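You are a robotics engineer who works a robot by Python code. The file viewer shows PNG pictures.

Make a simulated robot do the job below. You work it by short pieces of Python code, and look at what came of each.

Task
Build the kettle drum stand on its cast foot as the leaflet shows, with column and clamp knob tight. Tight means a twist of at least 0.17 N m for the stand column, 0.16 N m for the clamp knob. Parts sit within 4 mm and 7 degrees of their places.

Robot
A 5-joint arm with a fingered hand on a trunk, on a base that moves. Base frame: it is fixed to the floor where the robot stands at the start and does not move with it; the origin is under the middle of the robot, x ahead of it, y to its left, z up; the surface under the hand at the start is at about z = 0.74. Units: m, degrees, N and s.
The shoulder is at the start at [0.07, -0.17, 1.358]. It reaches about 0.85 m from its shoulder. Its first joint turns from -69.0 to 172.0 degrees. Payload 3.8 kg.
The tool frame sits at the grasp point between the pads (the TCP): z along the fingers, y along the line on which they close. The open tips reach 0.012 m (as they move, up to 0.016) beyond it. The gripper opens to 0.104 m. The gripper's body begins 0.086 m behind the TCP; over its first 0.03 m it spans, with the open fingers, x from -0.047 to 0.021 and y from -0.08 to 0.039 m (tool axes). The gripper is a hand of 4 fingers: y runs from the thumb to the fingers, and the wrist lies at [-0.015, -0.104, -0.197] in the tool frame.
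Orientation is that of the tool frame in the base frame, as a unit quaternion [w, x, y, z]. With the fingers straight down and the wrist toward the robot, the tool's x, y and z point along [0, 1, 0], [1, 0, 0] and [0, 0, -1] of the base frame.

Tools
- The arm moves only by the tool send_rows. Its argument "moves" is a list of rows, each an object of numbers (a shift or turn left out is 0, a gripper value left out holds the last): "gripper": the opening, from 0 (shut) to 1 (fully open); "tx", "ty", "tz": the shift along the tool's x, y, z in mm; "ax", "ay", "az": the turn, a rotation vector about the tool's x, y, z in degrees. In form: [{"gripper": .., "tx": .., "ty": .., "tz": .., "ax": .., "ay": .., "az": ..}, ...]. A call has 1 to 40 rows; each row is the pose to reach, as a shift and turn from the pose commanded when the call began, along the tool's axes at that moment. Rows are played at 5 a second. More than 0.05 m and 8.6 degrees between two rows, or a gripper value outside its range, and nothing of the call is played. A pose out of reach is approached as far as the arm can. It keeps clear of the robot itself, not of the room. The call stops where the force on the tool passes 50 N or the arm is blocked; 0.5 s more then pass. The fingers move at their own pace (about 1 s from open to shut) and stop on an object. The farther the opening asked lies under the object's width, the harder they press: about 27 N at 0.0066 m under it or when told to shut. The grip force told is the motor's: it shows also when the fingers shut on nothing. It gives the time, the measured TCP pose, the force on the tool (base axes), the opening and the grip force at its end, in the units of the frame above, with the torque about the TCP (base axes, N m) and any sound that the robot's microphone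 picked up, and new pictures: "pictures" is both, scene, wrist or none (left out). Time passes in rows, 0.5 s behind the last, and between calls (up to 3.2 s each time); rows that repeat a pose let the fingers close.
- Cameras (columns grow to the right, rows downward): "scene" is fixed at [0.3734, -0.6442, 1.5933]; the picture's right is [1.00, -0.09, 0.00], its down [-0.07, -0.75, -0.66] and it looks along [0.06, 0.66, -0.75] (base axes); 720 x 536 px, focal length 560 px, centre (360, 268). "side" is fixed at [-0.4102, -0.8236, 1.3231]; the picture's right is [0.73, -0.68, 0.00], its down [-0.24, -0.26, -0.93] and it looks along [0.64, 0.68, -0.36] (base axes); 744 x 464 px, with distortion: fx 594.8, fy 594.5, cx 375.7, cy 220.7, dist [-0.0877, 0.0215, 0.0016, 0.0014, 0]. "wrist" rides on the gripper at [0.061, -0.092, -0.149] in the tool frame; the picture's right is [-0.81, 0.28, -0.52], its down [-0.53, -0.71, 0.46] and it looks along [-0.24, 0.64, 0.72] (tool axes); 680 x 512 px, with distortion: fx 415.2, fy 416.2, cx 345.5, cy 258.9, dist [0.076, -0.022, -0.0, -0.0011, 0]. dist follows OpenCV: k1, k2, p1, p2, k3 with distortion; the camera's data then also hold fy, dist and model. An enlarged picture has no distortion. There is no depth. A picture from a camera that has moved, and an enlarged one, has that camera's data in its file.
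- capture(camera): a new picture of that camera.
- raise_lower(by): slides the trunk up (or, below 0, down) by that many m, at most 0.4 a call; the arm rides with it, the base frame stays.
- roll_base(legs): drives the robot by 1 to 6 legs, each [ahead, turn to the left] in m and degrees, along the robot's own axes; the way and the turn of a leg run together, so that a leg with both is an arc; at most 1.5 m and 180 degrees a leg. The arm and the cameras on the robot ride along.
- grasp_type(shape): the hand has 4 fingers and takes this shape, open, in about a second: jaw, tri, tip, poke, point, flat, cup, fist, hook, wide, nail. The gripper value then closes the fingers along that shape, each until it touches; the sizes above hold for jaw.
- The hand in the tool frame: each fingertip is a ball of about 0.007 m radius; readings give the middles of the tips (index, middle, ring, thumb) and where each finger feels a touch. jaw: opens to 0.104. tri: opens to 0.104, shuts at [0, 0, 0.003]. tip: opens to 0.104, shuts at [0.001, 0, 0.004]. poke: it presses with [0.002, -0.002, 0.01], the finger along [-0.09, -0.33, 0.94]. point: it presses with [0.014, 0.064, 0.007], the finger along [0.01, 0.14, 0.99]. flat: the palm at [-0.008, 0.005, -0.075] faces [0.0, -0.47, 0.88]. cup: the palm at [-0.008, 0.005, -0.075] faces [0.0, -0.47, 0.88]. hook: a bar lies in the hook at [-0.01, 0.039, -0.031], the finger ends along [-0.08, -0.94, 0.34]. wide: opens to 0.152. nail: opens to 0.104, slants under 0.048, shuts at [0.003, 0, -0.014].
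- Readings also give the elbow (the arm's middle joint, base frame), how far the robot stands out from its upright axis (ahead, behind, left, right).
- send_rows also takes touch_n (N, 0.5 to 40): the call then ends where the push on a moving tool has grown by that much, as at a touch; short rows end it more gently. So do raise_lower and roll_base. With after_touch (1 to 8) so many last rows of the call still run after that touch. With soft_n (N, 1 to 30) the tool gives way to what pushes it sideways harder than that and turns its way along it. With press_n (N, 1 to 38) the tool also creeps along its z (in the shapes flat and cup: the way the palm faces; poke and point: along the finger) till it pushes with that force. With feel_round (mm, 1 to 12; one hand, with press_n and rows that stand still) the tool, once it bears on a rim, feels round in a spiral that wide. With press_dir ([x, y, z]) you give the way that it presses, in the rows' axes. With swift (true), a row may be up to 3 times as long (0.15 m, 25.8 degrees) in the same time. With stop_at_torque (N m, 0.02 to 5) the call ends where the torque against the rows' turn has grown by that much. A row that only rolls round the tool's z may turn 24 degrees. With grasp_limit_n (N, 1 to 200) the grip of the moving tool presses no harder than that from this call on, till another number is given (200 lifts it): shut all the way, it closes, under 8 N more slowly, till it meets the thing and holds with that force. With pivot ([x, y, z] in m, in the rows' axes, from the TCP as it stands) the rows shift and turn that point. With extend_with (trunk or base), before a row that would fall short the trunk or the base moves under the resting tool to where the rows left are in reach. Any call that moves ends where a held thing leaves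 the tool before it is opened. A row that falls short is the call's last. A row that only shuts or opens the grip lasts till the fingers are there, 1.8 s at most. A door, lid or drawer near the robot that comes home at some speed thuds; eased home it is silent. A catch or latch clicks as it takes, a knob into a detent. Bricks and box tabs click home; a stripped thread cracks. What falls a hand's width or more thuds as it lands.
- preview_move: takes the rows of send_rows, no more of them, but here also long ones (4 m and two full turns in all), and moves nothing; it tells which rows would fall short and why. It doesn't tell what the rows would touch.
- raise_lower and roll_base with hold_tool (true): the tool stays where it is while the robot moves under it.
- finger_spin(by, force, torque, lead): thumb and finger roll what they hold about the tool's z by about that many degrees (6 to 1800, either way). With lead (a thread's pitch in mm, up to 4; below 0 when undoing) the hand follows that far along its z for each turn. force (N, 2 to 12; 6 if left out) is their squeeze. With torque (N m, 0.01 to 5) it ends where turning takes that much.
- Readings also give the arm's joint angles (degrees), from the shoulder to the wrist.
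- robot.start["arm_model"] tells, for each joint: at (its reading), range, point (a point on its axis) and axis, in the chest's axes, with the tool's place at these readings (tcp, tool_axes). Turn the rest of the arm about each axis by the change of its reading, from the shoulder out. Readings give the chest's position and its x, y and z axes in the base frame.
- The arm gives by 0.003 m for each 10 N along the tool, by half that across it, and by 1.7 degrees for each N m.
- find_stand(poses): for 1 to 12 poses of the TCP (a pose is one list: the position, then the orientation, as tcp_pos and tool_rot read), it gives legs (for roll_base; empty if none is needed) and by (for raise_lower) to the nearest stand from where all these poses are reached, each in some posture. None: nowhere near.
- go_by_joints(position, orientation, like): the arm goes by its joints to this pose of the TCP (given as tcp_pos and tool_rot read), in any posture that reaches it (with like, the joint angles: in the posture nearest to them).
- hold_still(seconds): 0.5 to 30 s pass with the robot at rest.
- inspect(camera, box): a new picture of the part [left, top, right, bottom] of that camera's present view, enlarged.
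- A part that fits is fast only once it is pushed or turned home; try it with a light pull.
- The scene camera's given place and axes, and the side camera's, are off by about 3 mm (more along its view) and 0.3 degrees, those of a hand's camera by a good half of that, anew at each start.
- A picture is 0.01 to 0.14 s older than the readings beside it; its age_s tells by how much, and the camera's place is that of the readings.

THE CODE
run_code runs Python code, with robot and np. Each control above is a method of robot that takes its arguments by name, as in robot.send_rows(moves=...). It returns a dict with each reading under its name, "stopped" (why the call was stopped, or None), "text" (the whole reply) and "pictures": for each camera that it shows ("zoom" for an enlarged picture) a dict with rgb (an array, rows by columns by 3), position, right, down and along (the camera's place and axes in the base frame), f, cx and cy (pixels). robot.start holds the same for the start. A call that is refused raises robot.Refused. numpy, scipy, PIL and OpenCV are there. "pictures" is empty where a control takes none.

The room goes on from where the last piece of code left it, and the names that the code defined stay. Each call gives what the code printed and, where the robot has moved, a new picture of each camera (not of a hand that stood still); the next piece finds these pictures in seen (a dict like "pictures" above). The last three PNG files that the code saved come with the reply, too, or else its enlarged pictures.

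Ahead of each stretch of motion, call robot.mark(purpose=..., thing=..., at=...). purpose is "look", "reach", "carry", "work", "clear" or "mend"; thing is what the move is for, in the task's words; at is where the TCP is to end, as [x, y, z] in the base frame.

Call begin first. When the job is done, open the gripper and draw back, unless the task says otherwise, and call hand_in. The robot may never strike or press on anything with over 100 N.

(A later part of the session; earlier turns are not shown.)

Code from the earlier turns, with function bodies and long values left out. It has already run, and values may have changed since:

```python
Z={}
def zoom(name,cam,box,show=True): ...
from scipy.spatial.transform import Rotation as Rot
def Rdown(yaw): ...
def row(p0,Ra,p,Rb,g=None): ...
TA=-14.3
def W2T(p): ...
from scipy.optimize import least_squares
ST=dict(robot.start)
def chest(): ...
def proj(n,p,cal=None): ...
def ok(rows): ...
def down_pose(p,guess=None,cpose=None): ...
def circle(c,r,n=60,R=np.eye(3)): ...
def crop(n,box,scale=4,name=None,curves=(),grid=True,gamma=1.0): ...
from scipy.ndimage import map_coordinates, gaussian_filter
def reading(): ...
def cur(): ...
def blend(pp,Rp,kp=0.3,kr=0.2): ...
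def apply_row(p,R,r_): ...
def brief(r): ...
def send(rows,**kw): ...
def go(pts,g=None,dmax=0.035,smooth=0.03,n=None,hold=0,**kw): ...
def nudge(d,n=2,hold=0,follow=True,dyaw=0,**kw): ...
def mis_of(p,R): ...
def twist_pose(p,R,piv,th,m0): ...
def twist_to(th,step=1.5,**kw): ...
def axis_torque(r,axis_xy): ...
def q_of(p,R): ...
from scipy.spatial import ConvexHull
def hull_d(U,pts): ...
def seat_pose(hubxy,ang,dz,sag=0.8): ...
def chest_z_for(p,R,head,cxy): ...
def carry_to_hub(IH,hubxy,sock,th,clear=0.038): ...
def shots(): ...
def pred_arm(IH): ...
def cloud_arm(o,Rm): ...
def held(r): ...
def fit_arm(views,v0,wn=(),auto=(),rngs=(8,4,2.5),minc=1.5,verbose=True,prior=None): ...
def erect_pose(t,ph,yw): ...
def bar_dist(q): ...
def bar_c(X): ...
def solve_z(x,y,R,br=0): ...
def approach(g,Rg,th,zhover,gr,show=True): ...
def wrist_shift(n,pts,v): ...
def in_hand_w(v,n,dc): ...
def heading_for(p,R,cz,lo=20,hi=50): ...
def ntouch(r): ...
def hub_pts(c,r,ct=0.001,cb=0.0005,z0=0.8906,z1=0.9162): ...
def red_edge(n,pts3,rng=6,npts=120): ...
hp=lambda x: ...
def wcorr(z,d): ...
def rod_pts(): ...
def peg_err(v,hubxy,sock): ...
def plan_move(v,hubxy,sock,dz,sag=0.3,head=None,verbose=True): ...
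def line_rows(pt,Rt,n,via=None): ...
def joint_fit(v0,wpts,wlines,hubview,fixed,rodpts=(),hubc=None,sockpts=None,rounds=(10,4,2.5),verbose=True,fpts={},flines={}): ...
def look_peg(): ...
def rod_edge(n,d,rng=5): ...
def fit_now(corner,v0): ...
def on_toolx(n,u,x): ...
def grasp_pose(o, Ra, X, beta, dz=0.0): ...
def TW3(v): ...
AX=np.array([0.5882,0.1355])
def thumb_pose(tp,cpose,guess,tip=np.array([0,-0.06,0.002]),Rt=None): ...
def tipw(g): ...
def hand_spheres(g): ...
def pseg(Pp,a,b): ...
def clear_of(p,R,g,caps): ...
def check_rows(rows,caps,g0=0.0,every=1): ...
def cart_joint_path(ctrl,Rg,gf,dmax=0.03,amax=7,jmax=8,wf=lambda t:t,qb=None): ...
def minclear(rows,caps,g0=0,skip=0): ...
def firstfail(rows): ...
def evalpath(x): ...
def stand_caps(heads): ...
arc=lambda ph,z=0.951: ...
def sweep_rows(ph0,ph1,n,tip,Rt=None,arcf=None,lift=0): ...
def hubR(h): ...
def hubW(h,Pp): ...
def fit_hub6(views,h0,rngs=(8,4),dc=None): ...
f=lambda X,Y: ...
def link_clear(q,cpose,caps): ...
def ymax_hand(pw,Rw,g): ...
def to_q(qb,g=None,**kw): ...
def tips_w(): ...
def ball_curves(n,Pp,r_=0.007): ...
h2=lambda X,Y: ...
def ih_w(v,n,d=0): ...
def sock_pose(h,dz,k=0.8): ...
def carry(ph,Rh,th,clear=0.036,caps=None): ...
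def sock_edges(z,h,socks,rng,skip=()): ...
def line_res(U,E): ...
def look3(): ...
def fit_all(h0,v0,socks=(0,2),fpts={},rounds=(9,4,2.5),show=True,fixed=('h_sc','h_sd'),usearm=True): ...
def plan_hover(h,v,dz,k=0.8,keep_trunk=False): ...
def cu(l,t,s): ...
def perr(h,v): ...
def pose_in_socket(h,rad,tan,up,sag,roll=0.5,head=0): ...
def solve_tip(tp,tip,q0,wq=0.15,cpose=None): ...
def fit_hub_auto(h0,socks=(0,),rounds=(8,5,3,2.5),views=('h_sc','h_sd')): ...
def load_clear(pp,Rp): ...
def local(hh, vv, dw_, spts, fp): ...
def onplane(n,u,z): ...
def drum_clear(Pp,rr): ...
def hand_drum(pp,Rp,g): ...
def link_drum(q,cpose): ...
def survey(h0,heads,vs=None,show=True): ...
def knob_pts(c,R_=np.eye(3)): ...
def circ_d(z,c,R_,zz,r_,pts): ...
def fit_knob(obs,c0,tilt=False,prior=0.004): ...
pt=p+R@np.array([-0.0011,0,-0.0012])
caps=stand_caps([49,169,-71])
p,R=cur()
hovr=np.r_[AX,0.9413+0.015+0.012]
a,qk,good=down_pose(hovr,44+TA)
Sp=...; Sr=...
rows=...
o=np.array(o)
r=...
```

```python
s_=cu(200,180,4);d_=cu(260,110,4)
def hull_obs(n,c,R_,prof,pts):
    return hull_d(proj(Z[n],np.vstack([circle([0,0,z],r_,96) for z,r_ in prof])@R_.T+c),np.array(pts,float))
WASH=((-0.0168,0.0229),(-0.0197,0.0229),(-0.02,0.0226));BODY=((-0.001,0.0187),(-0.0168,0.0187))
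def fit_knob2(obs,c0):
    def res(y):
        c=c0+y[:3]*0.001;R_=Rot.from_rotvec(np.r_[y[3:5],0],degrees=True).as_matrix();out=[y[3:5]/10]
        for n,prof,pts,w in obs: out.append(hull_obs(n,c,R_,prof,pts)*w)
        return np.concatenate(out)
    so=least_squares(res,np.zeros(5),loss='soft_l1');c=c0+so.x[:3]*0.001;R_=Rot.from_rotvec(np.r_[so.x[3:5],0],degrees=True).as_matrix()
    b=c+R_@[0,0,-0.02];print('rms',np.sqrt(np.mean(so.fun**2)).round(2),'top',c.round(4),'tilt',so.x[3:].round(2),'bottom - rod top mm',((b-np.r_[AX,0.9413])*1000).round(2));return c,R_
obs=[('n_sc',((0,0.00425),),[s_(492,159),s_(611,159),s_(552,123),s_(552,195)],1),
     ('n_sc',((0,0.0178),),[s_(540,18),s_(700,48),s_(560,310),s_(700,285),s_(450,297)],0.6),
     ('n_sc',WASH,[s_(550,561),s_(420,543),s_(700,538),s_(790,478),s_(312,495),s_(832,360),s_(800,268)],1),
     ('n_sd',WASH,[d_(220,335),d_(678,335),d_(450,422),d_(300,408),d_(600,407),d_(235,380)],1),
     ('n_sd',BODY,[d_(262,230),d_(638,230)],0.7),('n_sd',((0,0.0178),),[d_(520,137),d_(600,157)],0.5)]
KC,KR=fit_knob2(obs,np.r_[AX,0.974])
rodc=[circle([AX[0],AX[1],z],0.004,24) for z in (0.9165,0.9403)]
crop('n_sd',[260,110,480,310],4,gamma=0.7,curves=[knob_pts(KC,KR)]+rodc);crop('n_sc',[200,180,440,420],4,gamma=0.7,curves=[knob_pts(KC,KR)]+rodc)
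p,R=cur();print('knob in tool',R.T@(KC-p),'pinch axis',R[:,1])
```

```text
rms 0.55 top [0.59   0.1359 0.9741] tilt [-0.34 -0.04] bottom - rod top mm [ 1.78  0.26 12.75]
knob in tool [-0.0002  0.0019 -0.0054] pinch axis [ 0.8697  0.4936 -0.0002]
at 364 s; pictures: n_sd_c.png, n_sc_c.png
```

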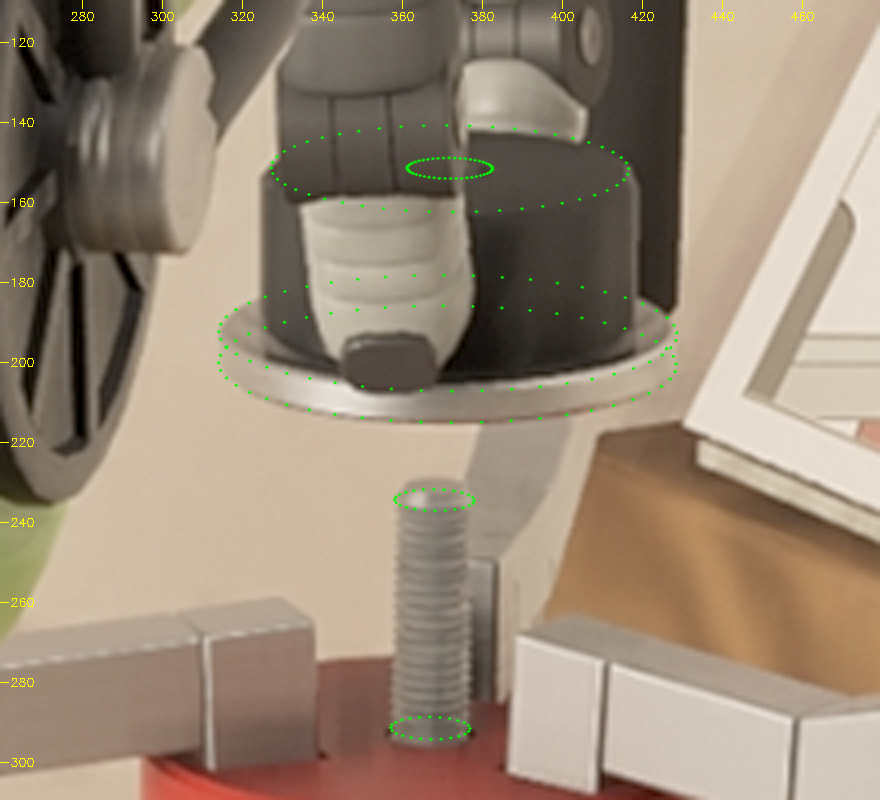

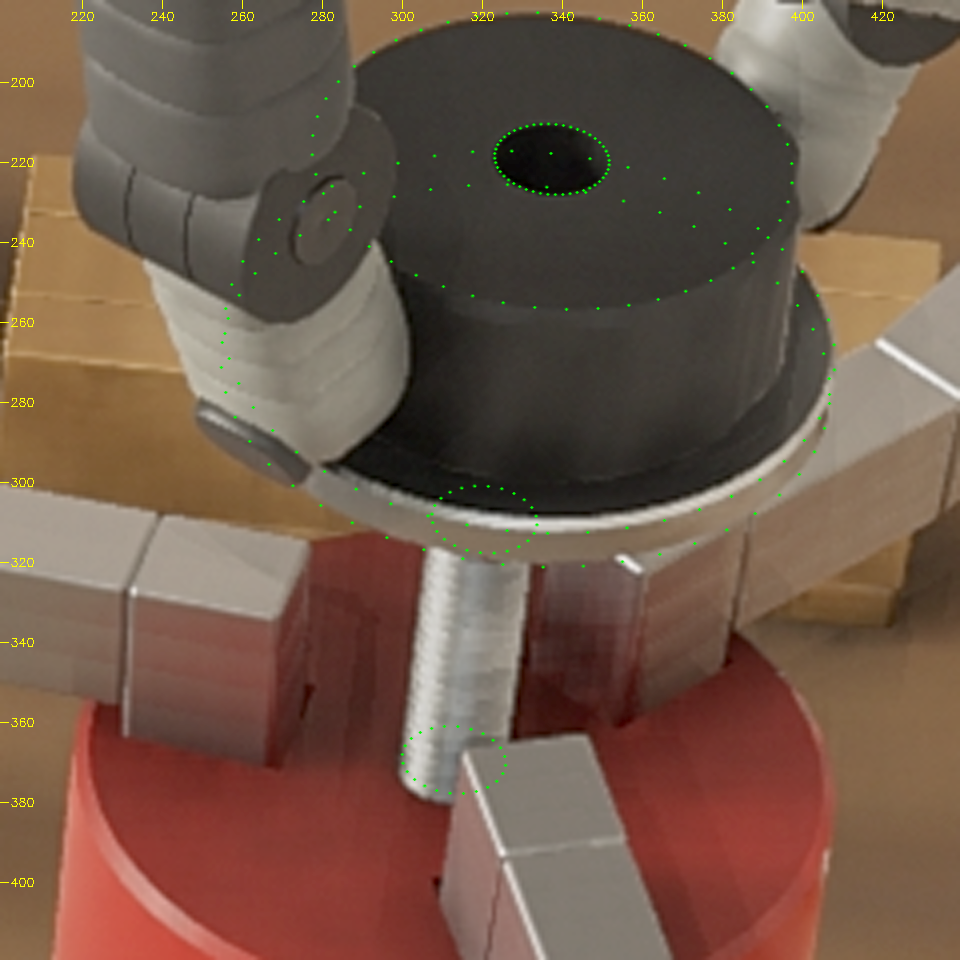

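```python
r=nudge([-0.0018,-0.0003,-0.0105],n=3)
def look_knob():
    zoom('n_sd','side',[345,125,469,202],False);zoom('n_sc','scene',[380,125,500,214],False)
def knob_auto(c0,R0_=np.eye(3)):
    # hole in the scene picture, washer's outline in the side picture
    c=c0.copy()
    for rng in (8,4):
        U=proj(Z['n_sc'],circle(c,0.00425,24));m=U.mean(0);im=gaussian_filter(Z['n_sc']['rgb'].astype(float).sum(2),0.7);pts=[]
        for u in U:
            nn=(u-m)/np.linalg.norm(u-m);ss=np.arange(-rng,rng+.1,.2);xy=u+ss[:,None]*nn;gr=np.gradient(map_coordinates(im,[xy[:,1],xy[:,0]],order=1),0.2)
            if gr.max()>6: pts.append(xy[gr.argmax()])
        U=proj(Z['n_sd'],np.vstack([circle([0,0,z],r_,96) for z,r_ in WASH])+c);Hh=U[ConvexHull(U).vertices];m=Hh.mean(0);ims=[gaussian_filter(Z['n_sd']['rgb'][...,k].astype(float),0.7) for k in range(3)];p2=[]
        T_=np.roll(Hh,-1,0)-np.roll(Hh,1,0);T_/=np.linalg.norm(T_,axis=1)[:,None]
        for u,t in zip(Hh,T_):
            if u[1]<m[1]-3: continue
            nn=np.array([t[1],-t[0]]);ss=np.arange(-min(rng,4),min(rng,4)+.1,.2);xy=u+ss[:,None]*nn
            gr=np.linalg.norm([np.gradient(map_coordinates(i_,[xy[:,1],xy[:,0]],order=1),0.2) for i_ in ims],axis=0)
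            if gr.max()>10: p2.append(xy[gr.argmax()])
        so=least_squares(lambda y:np.r_[hull_obs('n_sc',c+y*0.001,R0_,((0,0.00425),),pts),hull_obs('n_sd',c+y*0.001,R0_,WASH,p2)*0.6],np.zeros(3),loss='soft_l1');c=c+so.x*0.001
    print('knob top',c.round(4),'bottom - rod top mm',((c-[0,0,0.02]-np.r_[AX,0.9413])*1000).round(2),'rms',np.sqrt(np.mean(so.fun**2)).round(2),len(pts),len(p2));return c
def show_knob(c): crop('n_sd',[260,140,480,340],4,gamma=0.7,curves=[knob_pts(c)]);crop('n_sc',[200,200,440,440],4,gamma=0.7,curves=[knob_pts(c)])
look_knob();KC=knob_auto(KC+[-0.0018,-0.0003,-0.0105]);show_knob(KC)
```

```text
t 365.2 stopped: None | tcp [0.5877 0.1354 0.9593] yaw 29.2 z-axis [-0.002  0.001 -1.   ] F [-0.2, 0.8, 0.0] T [-0.01, 0.02, 0.02] w 0.031 gf 10.3
    fingertips: [[0.0001, 0.0217, 0.0048], [-0.0087, -0.0023, -0.059], [-0.0252, -0.0038, -0.0648], [-0.001, -0.0237, 0.0035]]
    touch: [[-0.0001, 0.0174, 0.004], -, -, [0.0008, -0.0193, 0.0037]]
    joint angles: [4.7, 0.6, 0.0, 109.1, 0.0, -76.8, 1.2]
knob top [0.5884 0.1348 0.9631] bottom - rod top mm [ 0.18 -0.72  1.84] rms 0.67 24 46
at 365 s; pictures: scene, wrist, side, n_sd_c.png, n_sc_c.png
```

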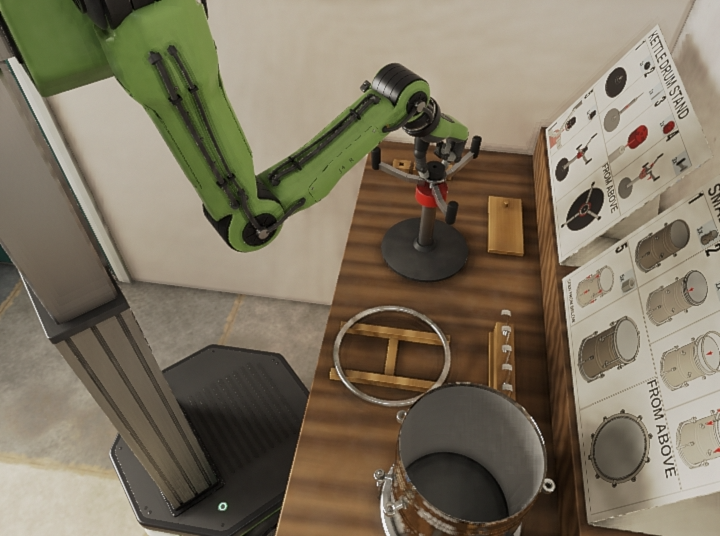

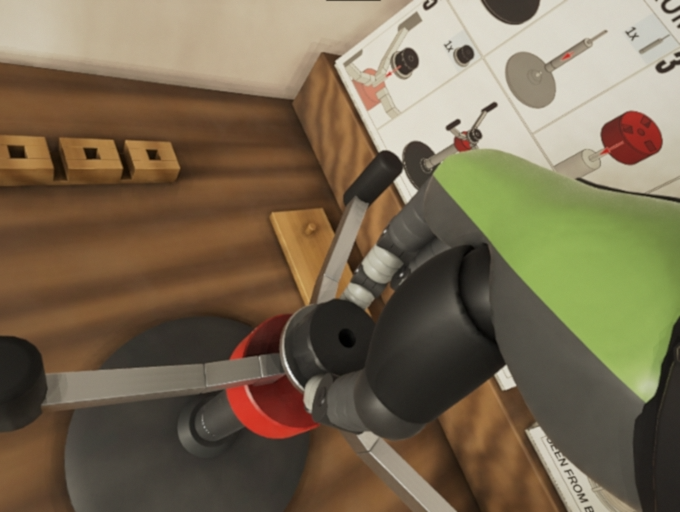

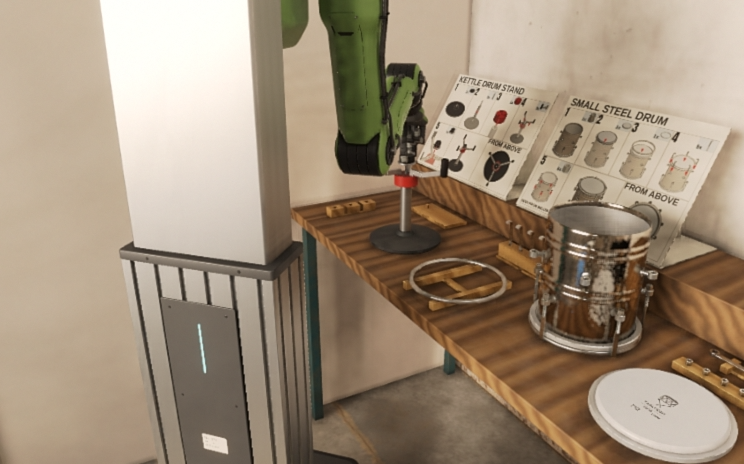

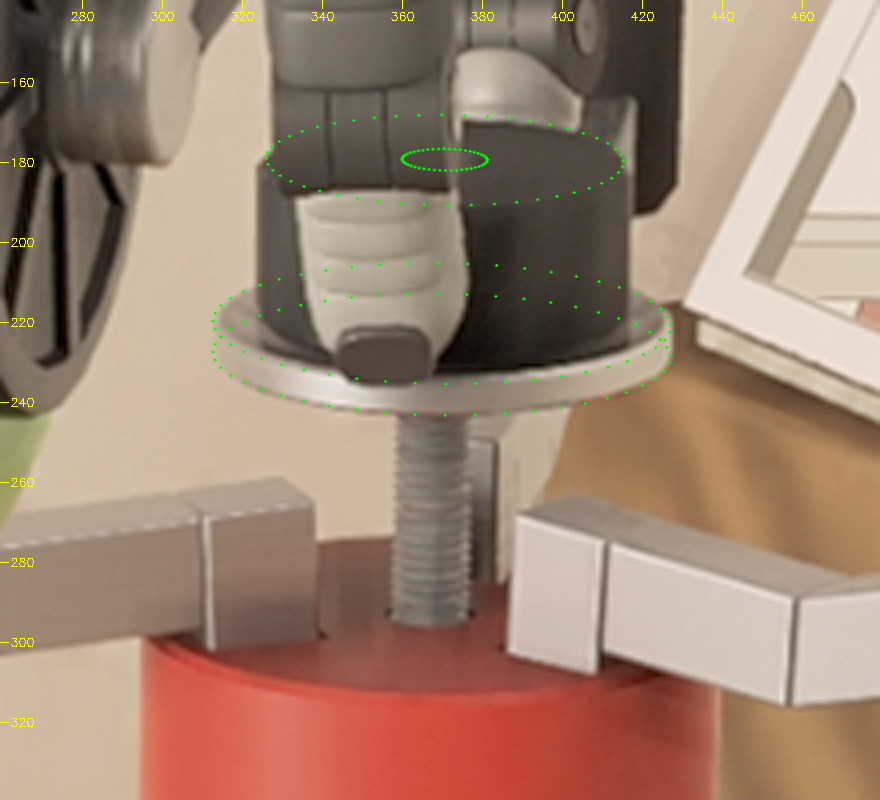

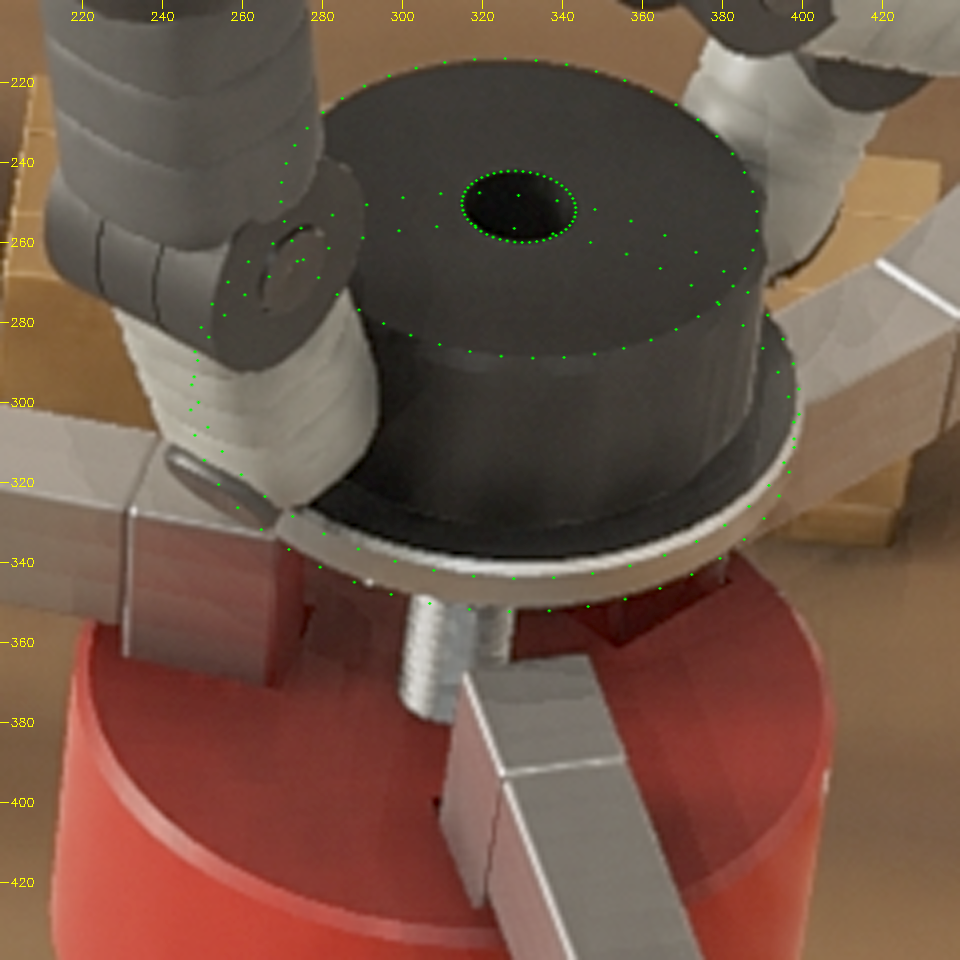

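```python
p,R=cur();d=np.array([-0.0002,0.0007,0])
rows=[row(p,R,p+d-[0,0,z_],R) for z_ in (0.0007,0.002,0.0033,0.0046,0.006,0.0075,0.009,0.0105,0.012)]
r=send(rows,touch_n=3)
look_knob();KC=knob_auto(np.r_[AX,KC[2]+cur()[0][2]-p[2]]);show_knob(KC)
```

```text
t 367.6 stopped: stopped in row 9: the force on the tool changed by as much as was asked; the commanded pose now lies on the row's line, as far along as the tool got | tcp [0.587  0.135  0.9514] yaw 29.2 z-axis [-0.001  0.003 -1.   ] F [-1.0, 0.6, 1.2] T [0.0, -0.01, -0.02] w 0.0309 gf 9.8
    fingertips: [[0.0001, 0.0217, 0.0048], [-0.0087, -0.0023, -0.059], [-0.0252, -0.0038, -0.0648], [-0.0015, -0.0242, 0.0034]]
    touch: [[-0.0009, 0.018, 0.0045], -, -, [-0.0005, -0.0185, 0.0031]]
    joint angles: [4.3, 0.6, 0.0, 107.9, 0.0, -75.2, 1.2]
    stopped in row 9: the force on the tool changed by as much as was asked; the commanded pose now lies on the row's line, as far along as the tool got
knob top [0.5879 0.1352 0.9555] bottom - rod top mm [-0.28 -0.25 -5.84] rms 0.85 24 48
at 368 s; pictures: scene, wrist, side, n_sd_c.png, n_sc_c.png
```

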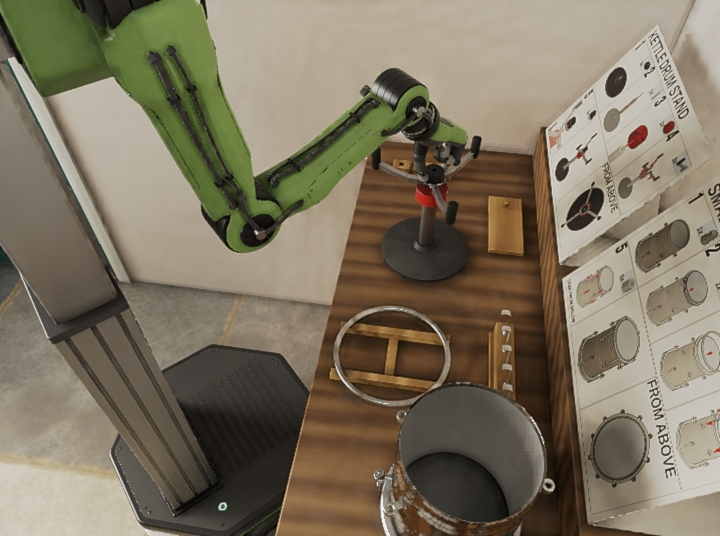

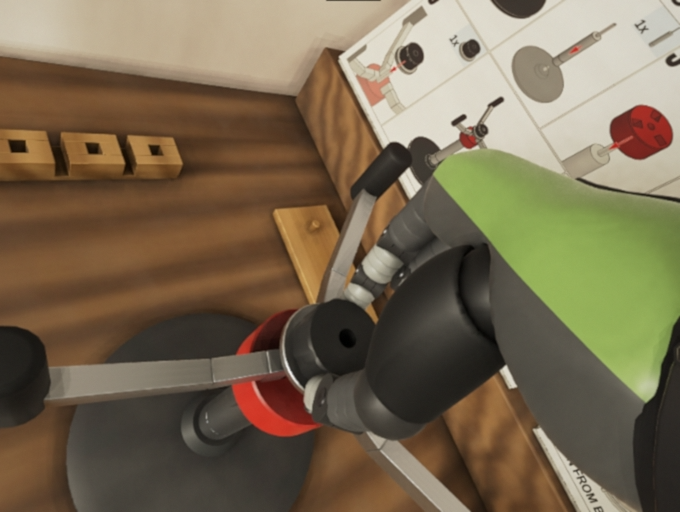

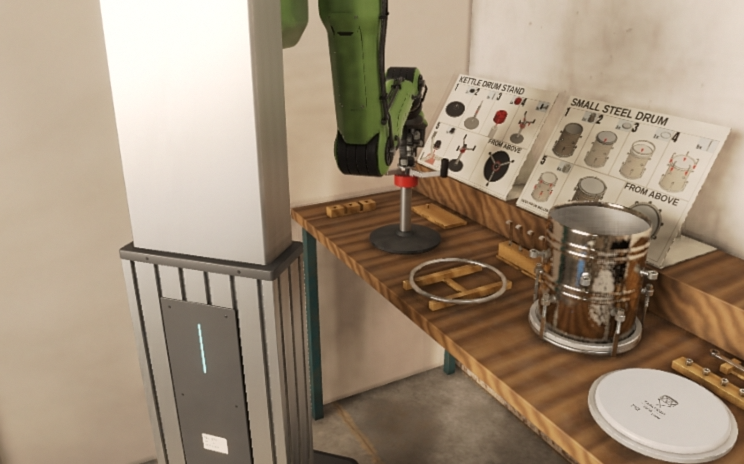

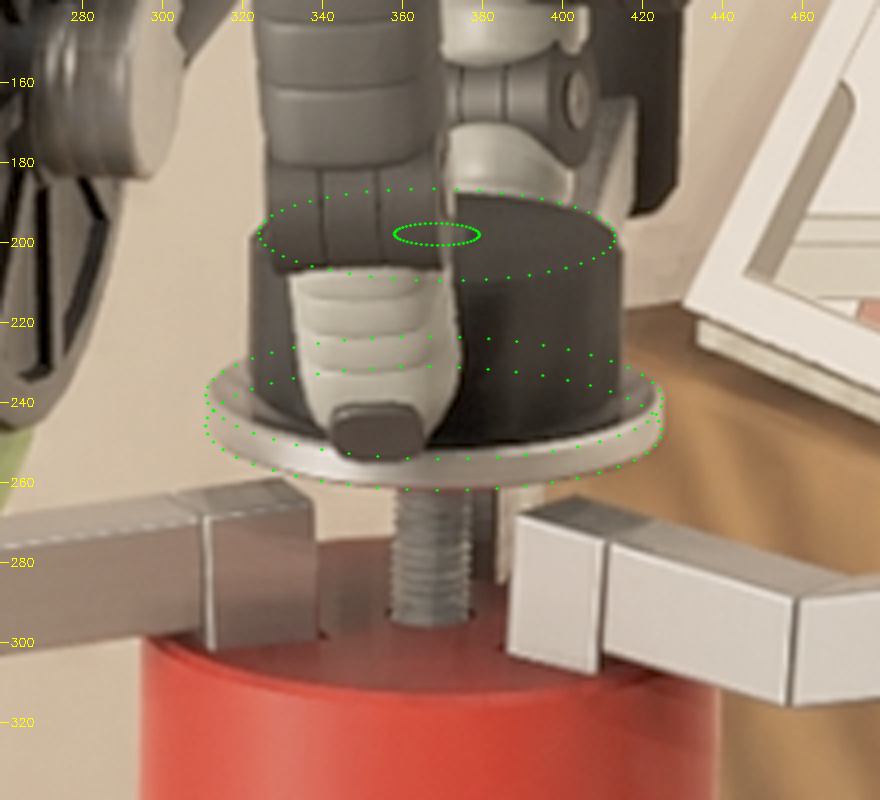

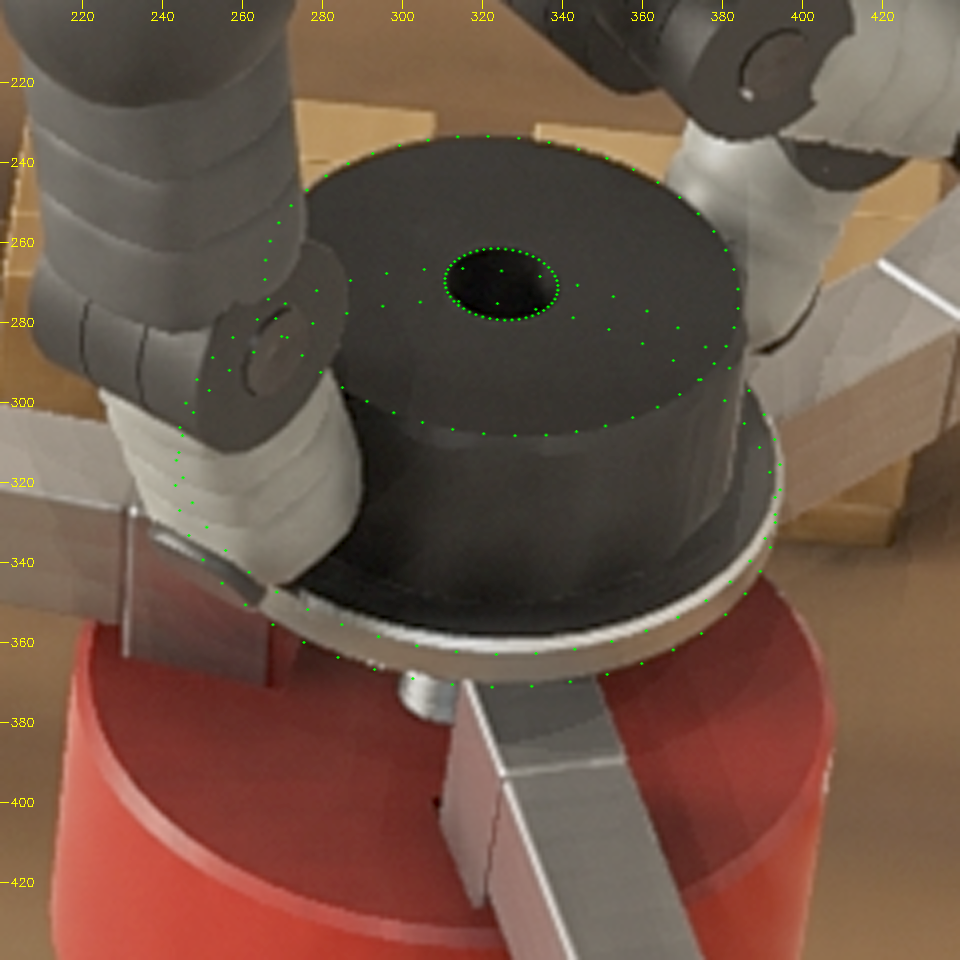

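```python
robot.mark(purpose='work',thing='clamp knob',at=[0.588,0.1355,0.945])
def spin(**kw):
    r=brief(robot.finger_spin(**kw));pm,Rm=reading();blend(np.r_[cur()[0][:2],pm[2]],cur()[1]);return r
r=spin(by=360,force=8,torque=0.1,lead=1.25)
look_knob();KC=knob_auto(np.r_[AX,KC[2]-0.001]);show_knob(KC)
```

```text
t 388.1 stopped: None | tcp [0.588  0.1352 0.9495] yaw 29.2 z-axis [-0.002  0.001 -1.   ] F [-0.2, 0.3, -0.2] T [0.0, 0.02, -0.02] w 0.0372 gf 0.1
    fingertips: [[0.0057, 0.0258, 0.0037], [-0.0092, -0.0033, -0.0523], [-0.0248, -0.0051, -0.059], [-0.008, -0.0273, 0.0025]]
    joint angles: [4.2, 0.6, 0.0, 107.8, 0.0, -74.9, 1.2]
    fingers rolled: 358.0
    strokes: 10
knob top [0.5879 0.1351 0.9538] bottom - rod top mm [-0.27 -0.38 -7.47] rms 1.01 24 51
at 388 s; pictures: scene, wrist, side, n_sd_c.png, n_sc_c.png
```

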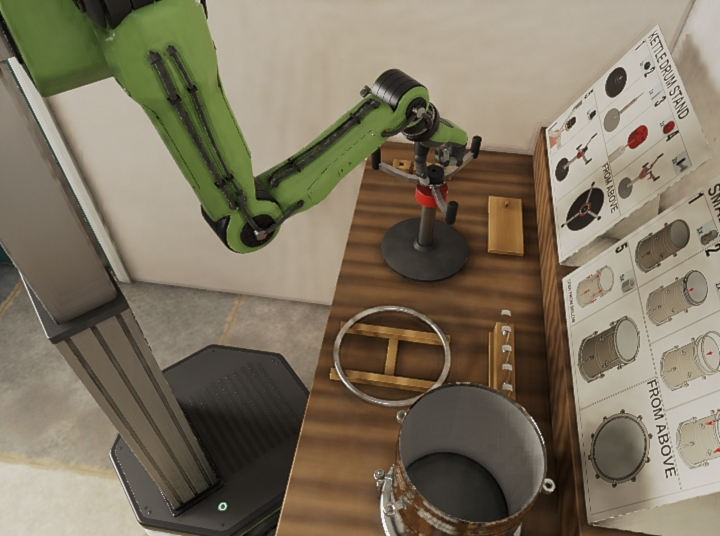

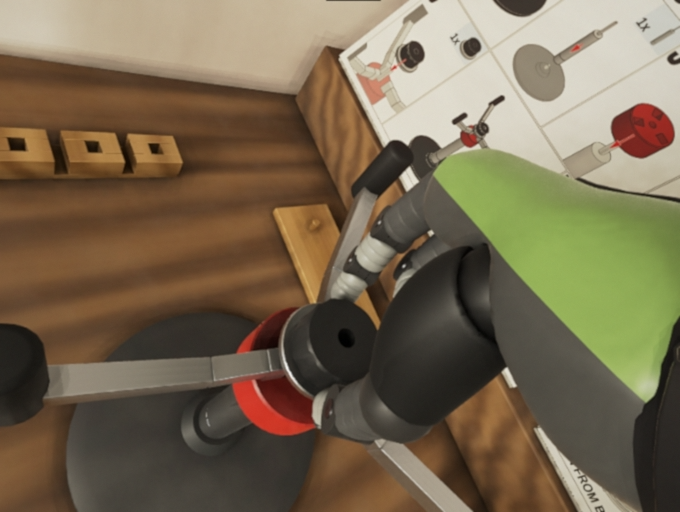

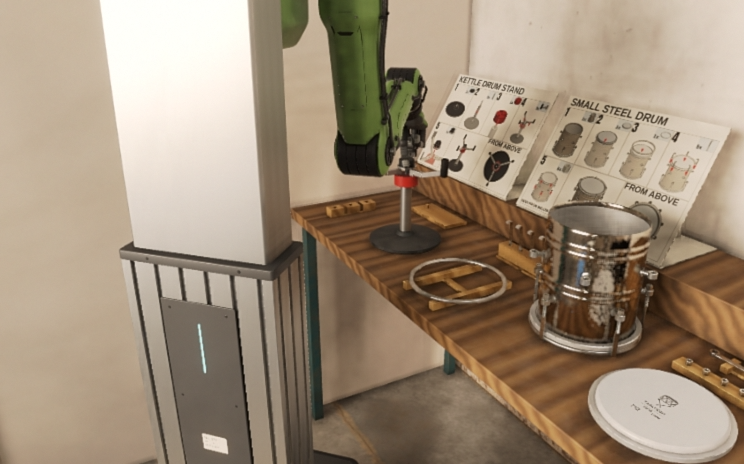

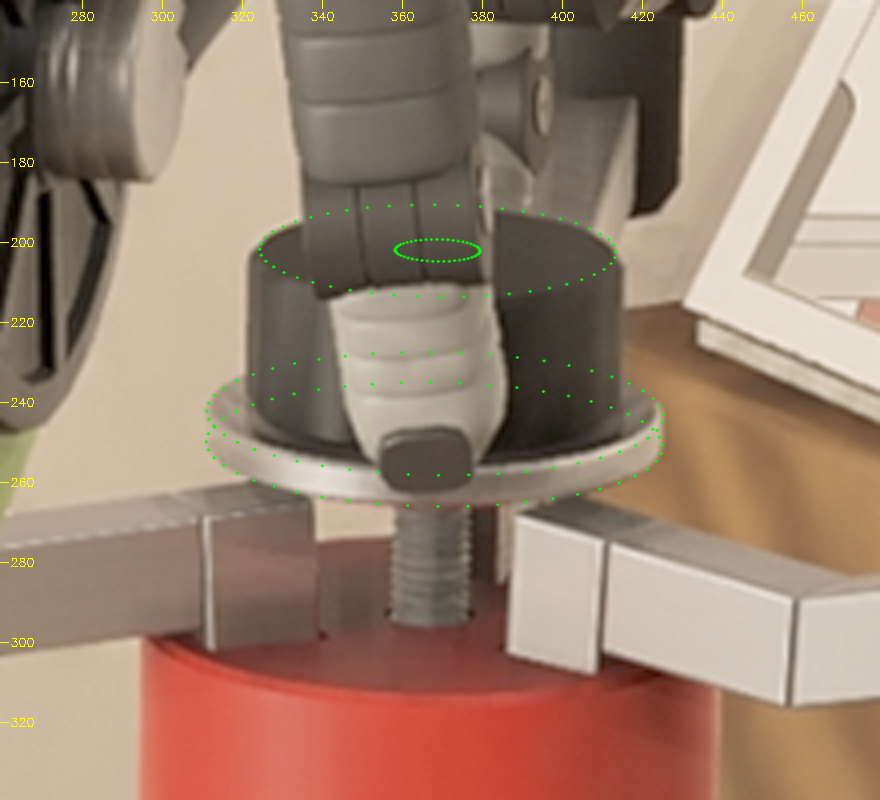

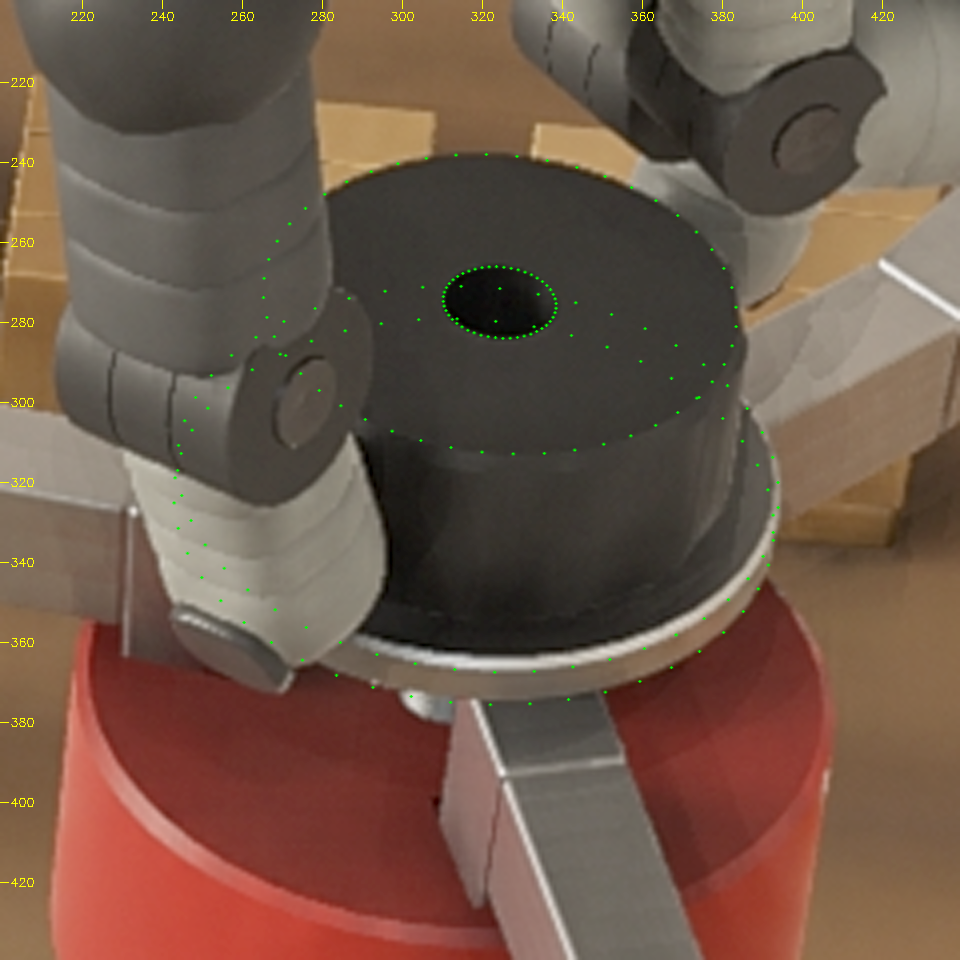

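```python
r=spin(by=1080,force=10,torque=0.22,lead=1.5)
look_knob();KC=knob_auto(np.r_[AX,KC[2]-0.0038]);show_knob(KC)
```

```text
t 436.2 stopped: the wrist has no room to roll | tcp [0.5886 0.1352 0.9467] yaw 29.2 z-axis [-0.001  0.003 -1.   ] F [-0.3, 0.6, 0.4] T [0.01, 0.01, -0.09] w 0.0336 gf 10.4
    mean force: [-1.26, -0.61, 0.01]
    fingertips: [[0.0002, 0.0225, 0.0028], [-0.0077, -0.003, -0.0584], [-0.0251, -0.0051, -0.0662], [0.0009, -0.0246, 0.0026]]
    touch: [[0.001, 0.0177, 0.0034], -, -, [-0.0008, -0.0191, 0.0034]]
    joint angles: [4.1, 0.6, 0.0, 107.1, 0.0, -74.3, 1.2]
    fingers rolled: 730.0
    strokes: 20
    stopped: the wrist has no room to roll
knob top [0.5882 0.1355 0.9502] bottom - rod top mm [ -0.04   0.04 -11.09] rms 1.04 24 48
at 436 s; pictures: scene, wrist, side, n_sd_c.png, n_sc_c.png
```

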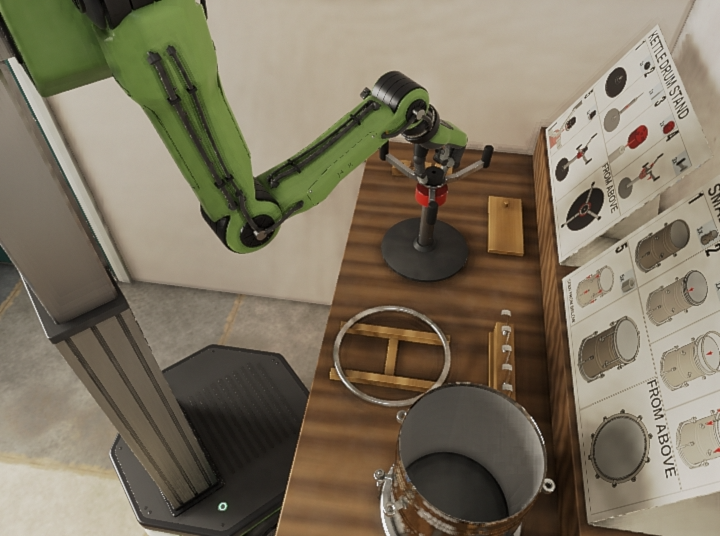

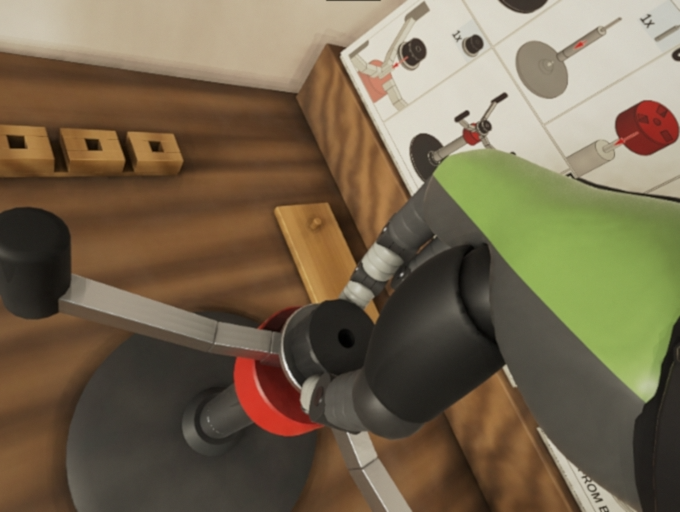

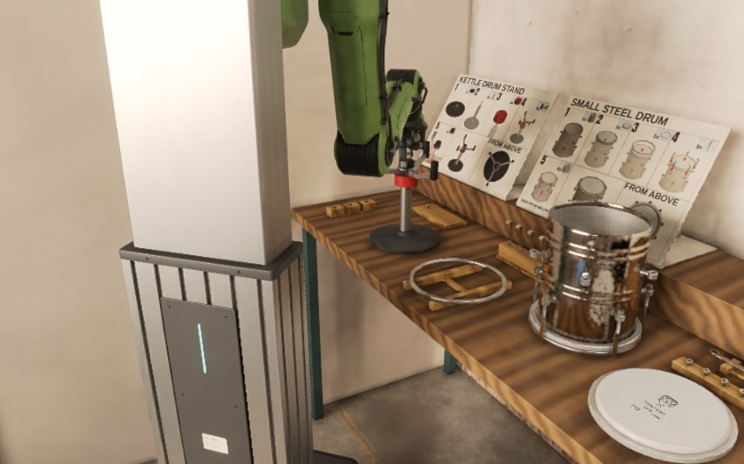

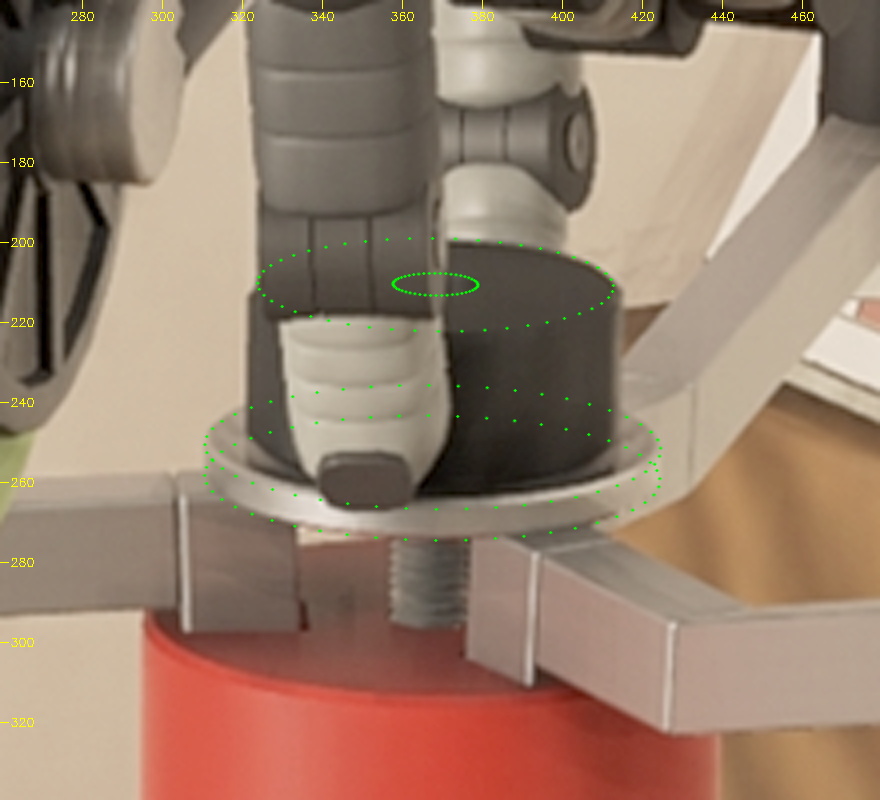

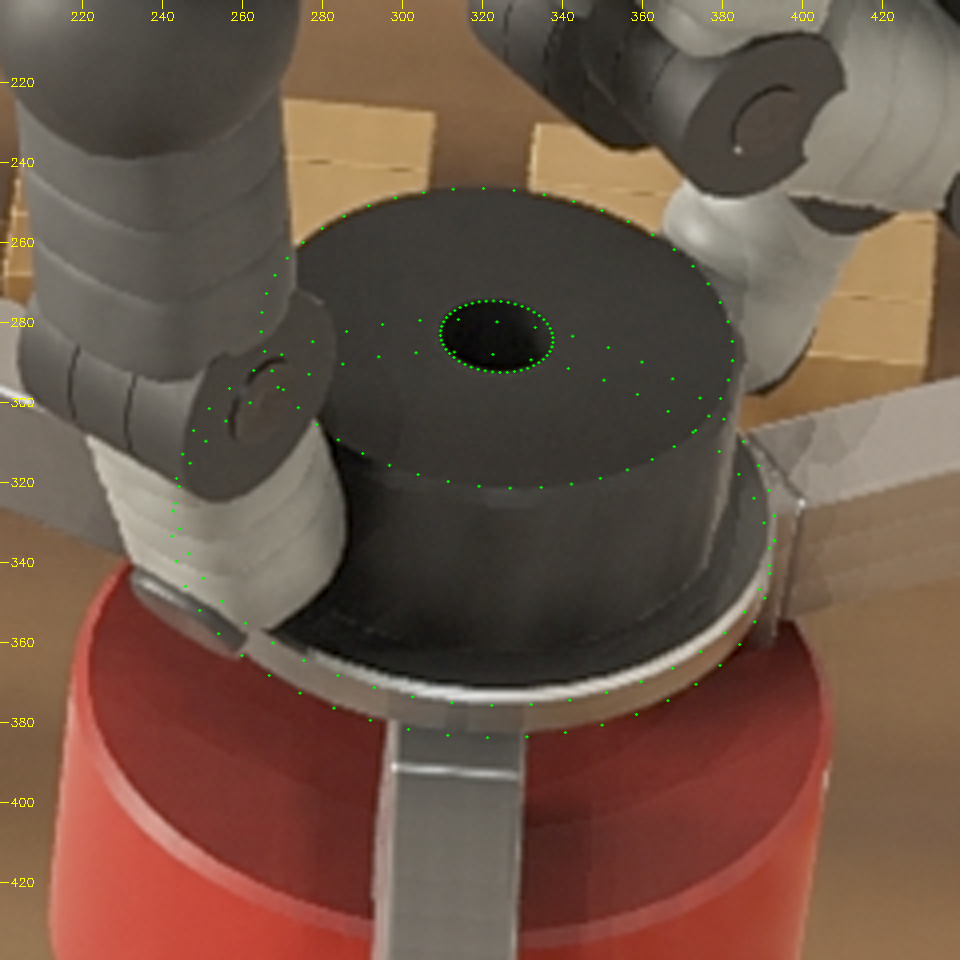

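```python
print(cur())
r=reading()
print(r['text'] if isinstance(r,dict) and 'text' in r else r)
```

```text
(array([0.5876, 0.1354, 0.9467]), array([[-0.4914,  0.871 , -0.0008],
       [ 0.871 ,  0.4914,  0.0012],
       [ 0.0015, -0.0001, -1.    ]]))
(array([0.5886, 0.1352, 0.9467]), array([[-0.4883,  0.8727, -0.0007],
       [ 0.8726,  0.4883,  0.0027],
       [ 0.0027,  0.0007, -1.    ]]))
at 436 s; pictures: none, as the robot has not moved
```

```python
print(ST.keys()); print(ST['text'])
zoom('h_sc','scene',[360,130,500,234]); zoom('h_sd','side',[345,135,469,212])
```

```text
dict_keys(['stopped', 'text', 'time', 'tcp_pos', 'tool_rot', 'contact_force', 'wrist_torque', 'grip_width', 'gripper_force', 'shape', 'fingertips', 'joint angles', 'elbow', 'trunk travel left (down, up)', 'robot x, y, heading', 'stands out', 'chest position', 'chest axes', 'pictures', 'arm_model', "joints allow a turn about the tool's z of", 'mean force', 'touch', 'stopped in row 8', 'fingers rolled', 'strokes', 'stopped in row 9'])
time: 436.2
tcp_pos: [0.5886, 0.1352, 0.9467]
tool_rot: [-0.001, 0.506, 0.863, 0.001]
contact_force: [-0.3, 0.6, 0.4]
mean force: [-1.26, -0.61, 0.01]
wrist_torque: [0.01, 0.01, -0.09]
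grip_width: 0.0336
gripper_force: 10.4
shape: tip
fingertips: [[0.0002, 0.0225, 0.0028], [-0.0077, -0.003, -0.0584], [-0.0251, -0.0051, -0.0662], [0.0009, -0.0246, 0.0026]]
touch: [[0.001, 0.0177, 0.0034], -, -, [-0.0008, -0.0191, 0.0034]]
joint angles: [4.1, 0.6, 0.0, 107.1, 0.0, -74.3, 1.2]
elbow: [0.2656, -0.0686, 1.0683]
trunk travel left (down, up): [-0.857, 0.083]
robot x, y, heading: [0.0714, 0.0154, 30.4]
stands out: [0.552, 0.272, 0.309, 0.309]
chest position: [0.0735, 0.0174, 1.4055]
chest axes: [[0.8633, 0.5047, 0.0001], [-0.5047, 0.8633, 0.0002], [0.0, -0.0002, 1.0]]
fingers rolled: 730.0
strokes: 20
stopped: the wrist has no room to roll
at 436 s; pictures: h_sc.png, h_sd.png
```

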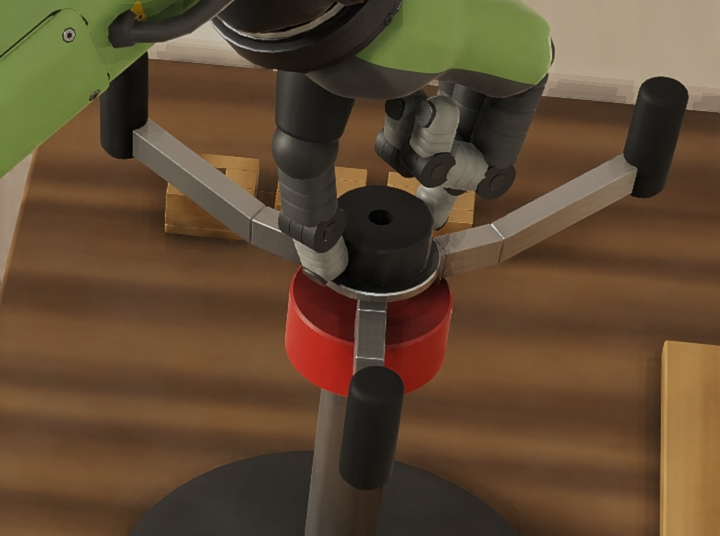

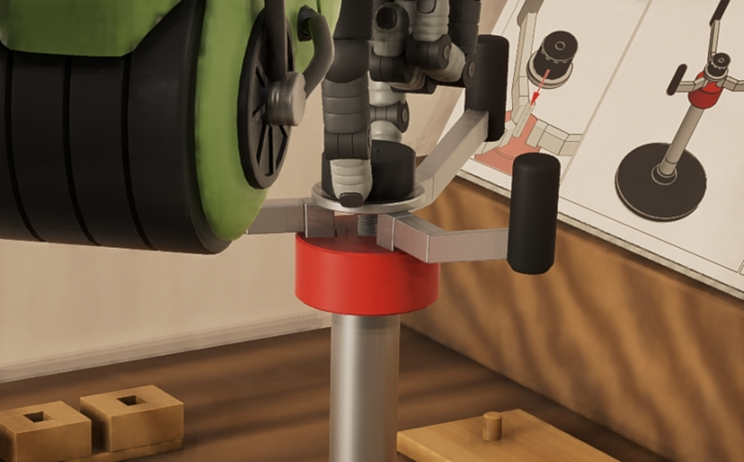

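```python
p,R=cur()
robot.mark(purpose='work',thing='clamp knob',at=[float(x) for x in p])
r=send([dict(gripper=0)]*2,grasp_limit_n=200)
print('T0',axis_torque(r,AX))
p,R=cur()
TW={'p':p,'R':R,'m0':mis_of(p,R)[0],'piv':np.array([0.001,-0.0012,0.0035]),'th':0}
print([ (t,round(twist_pose(p,R,TW['piv'],t,TW['m0'])[2],1)) for t in (5,10,15,20)])
r=twist_to(6);print('T',axis_torque(r,AX))
zoom('h_sc','scene',[360,130,500,234]); zoom('h_sd','side',[345,135,469,212])
```

```text
t 437.0 stopped: None | tcp [0.5884 0.1352 0.9466] yaw 29.2 z-axis [-0.002  0.001 -1.   ] F [-1.0, -1.2, 0.8] T [0.0, -0.01, -0.03] w 0.0291 gf 27.6
    mean force: [-1.38, -0.8, 0.17]
    fingertips: [[0.0, 0.0212, 0.0026], [-0.0076, -0.0018, -0.0579], [-0.0252, -0.0041, -0.0651], [0.0014, -0.0238, 0.0027]]
    touch: [[-0.0004, 0.018, 0.0026], -, -, [0.0012, -0.0201, 0.0031]]
    joint angles: [4.1, 0.6, 0.0, 107.1, 0.0, -74.2, 1.3]
T0 -0.02972508842000022
[(5, 3.3), (10, 6.7), (15, 10.2), (20, 14.0)]
t 438.1 stopped: None | tcp [0.5859 0.1341 0.9473] yaw 23.7 z-axis [-0.027  0.065 -0.998] F [-0.5, 1.8, 0.6] T [0.01, 0.01, 0.09] w 0.0275 gf 26.7
    fingertips: [[0.0, 0.0212, 0.0026], [-0.0076, -0.0018, -0.0579], [-0.0252, -0.0041, -0.0651], [-0.0017, -0.0239, 0.0026]]
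    touch: [[-0.0002, 0.0175, 0.0036], -, -, [-0.0021, -0.0189, 0.0024]]
    joint angles: [3.5, 1.0, 0.0, 107.5, 0.0, -73.8, 8.2]
T 0.0879268912925362
at 438 s; pictures: scene, wrist, side, h_sc.png, h_sd.png
```

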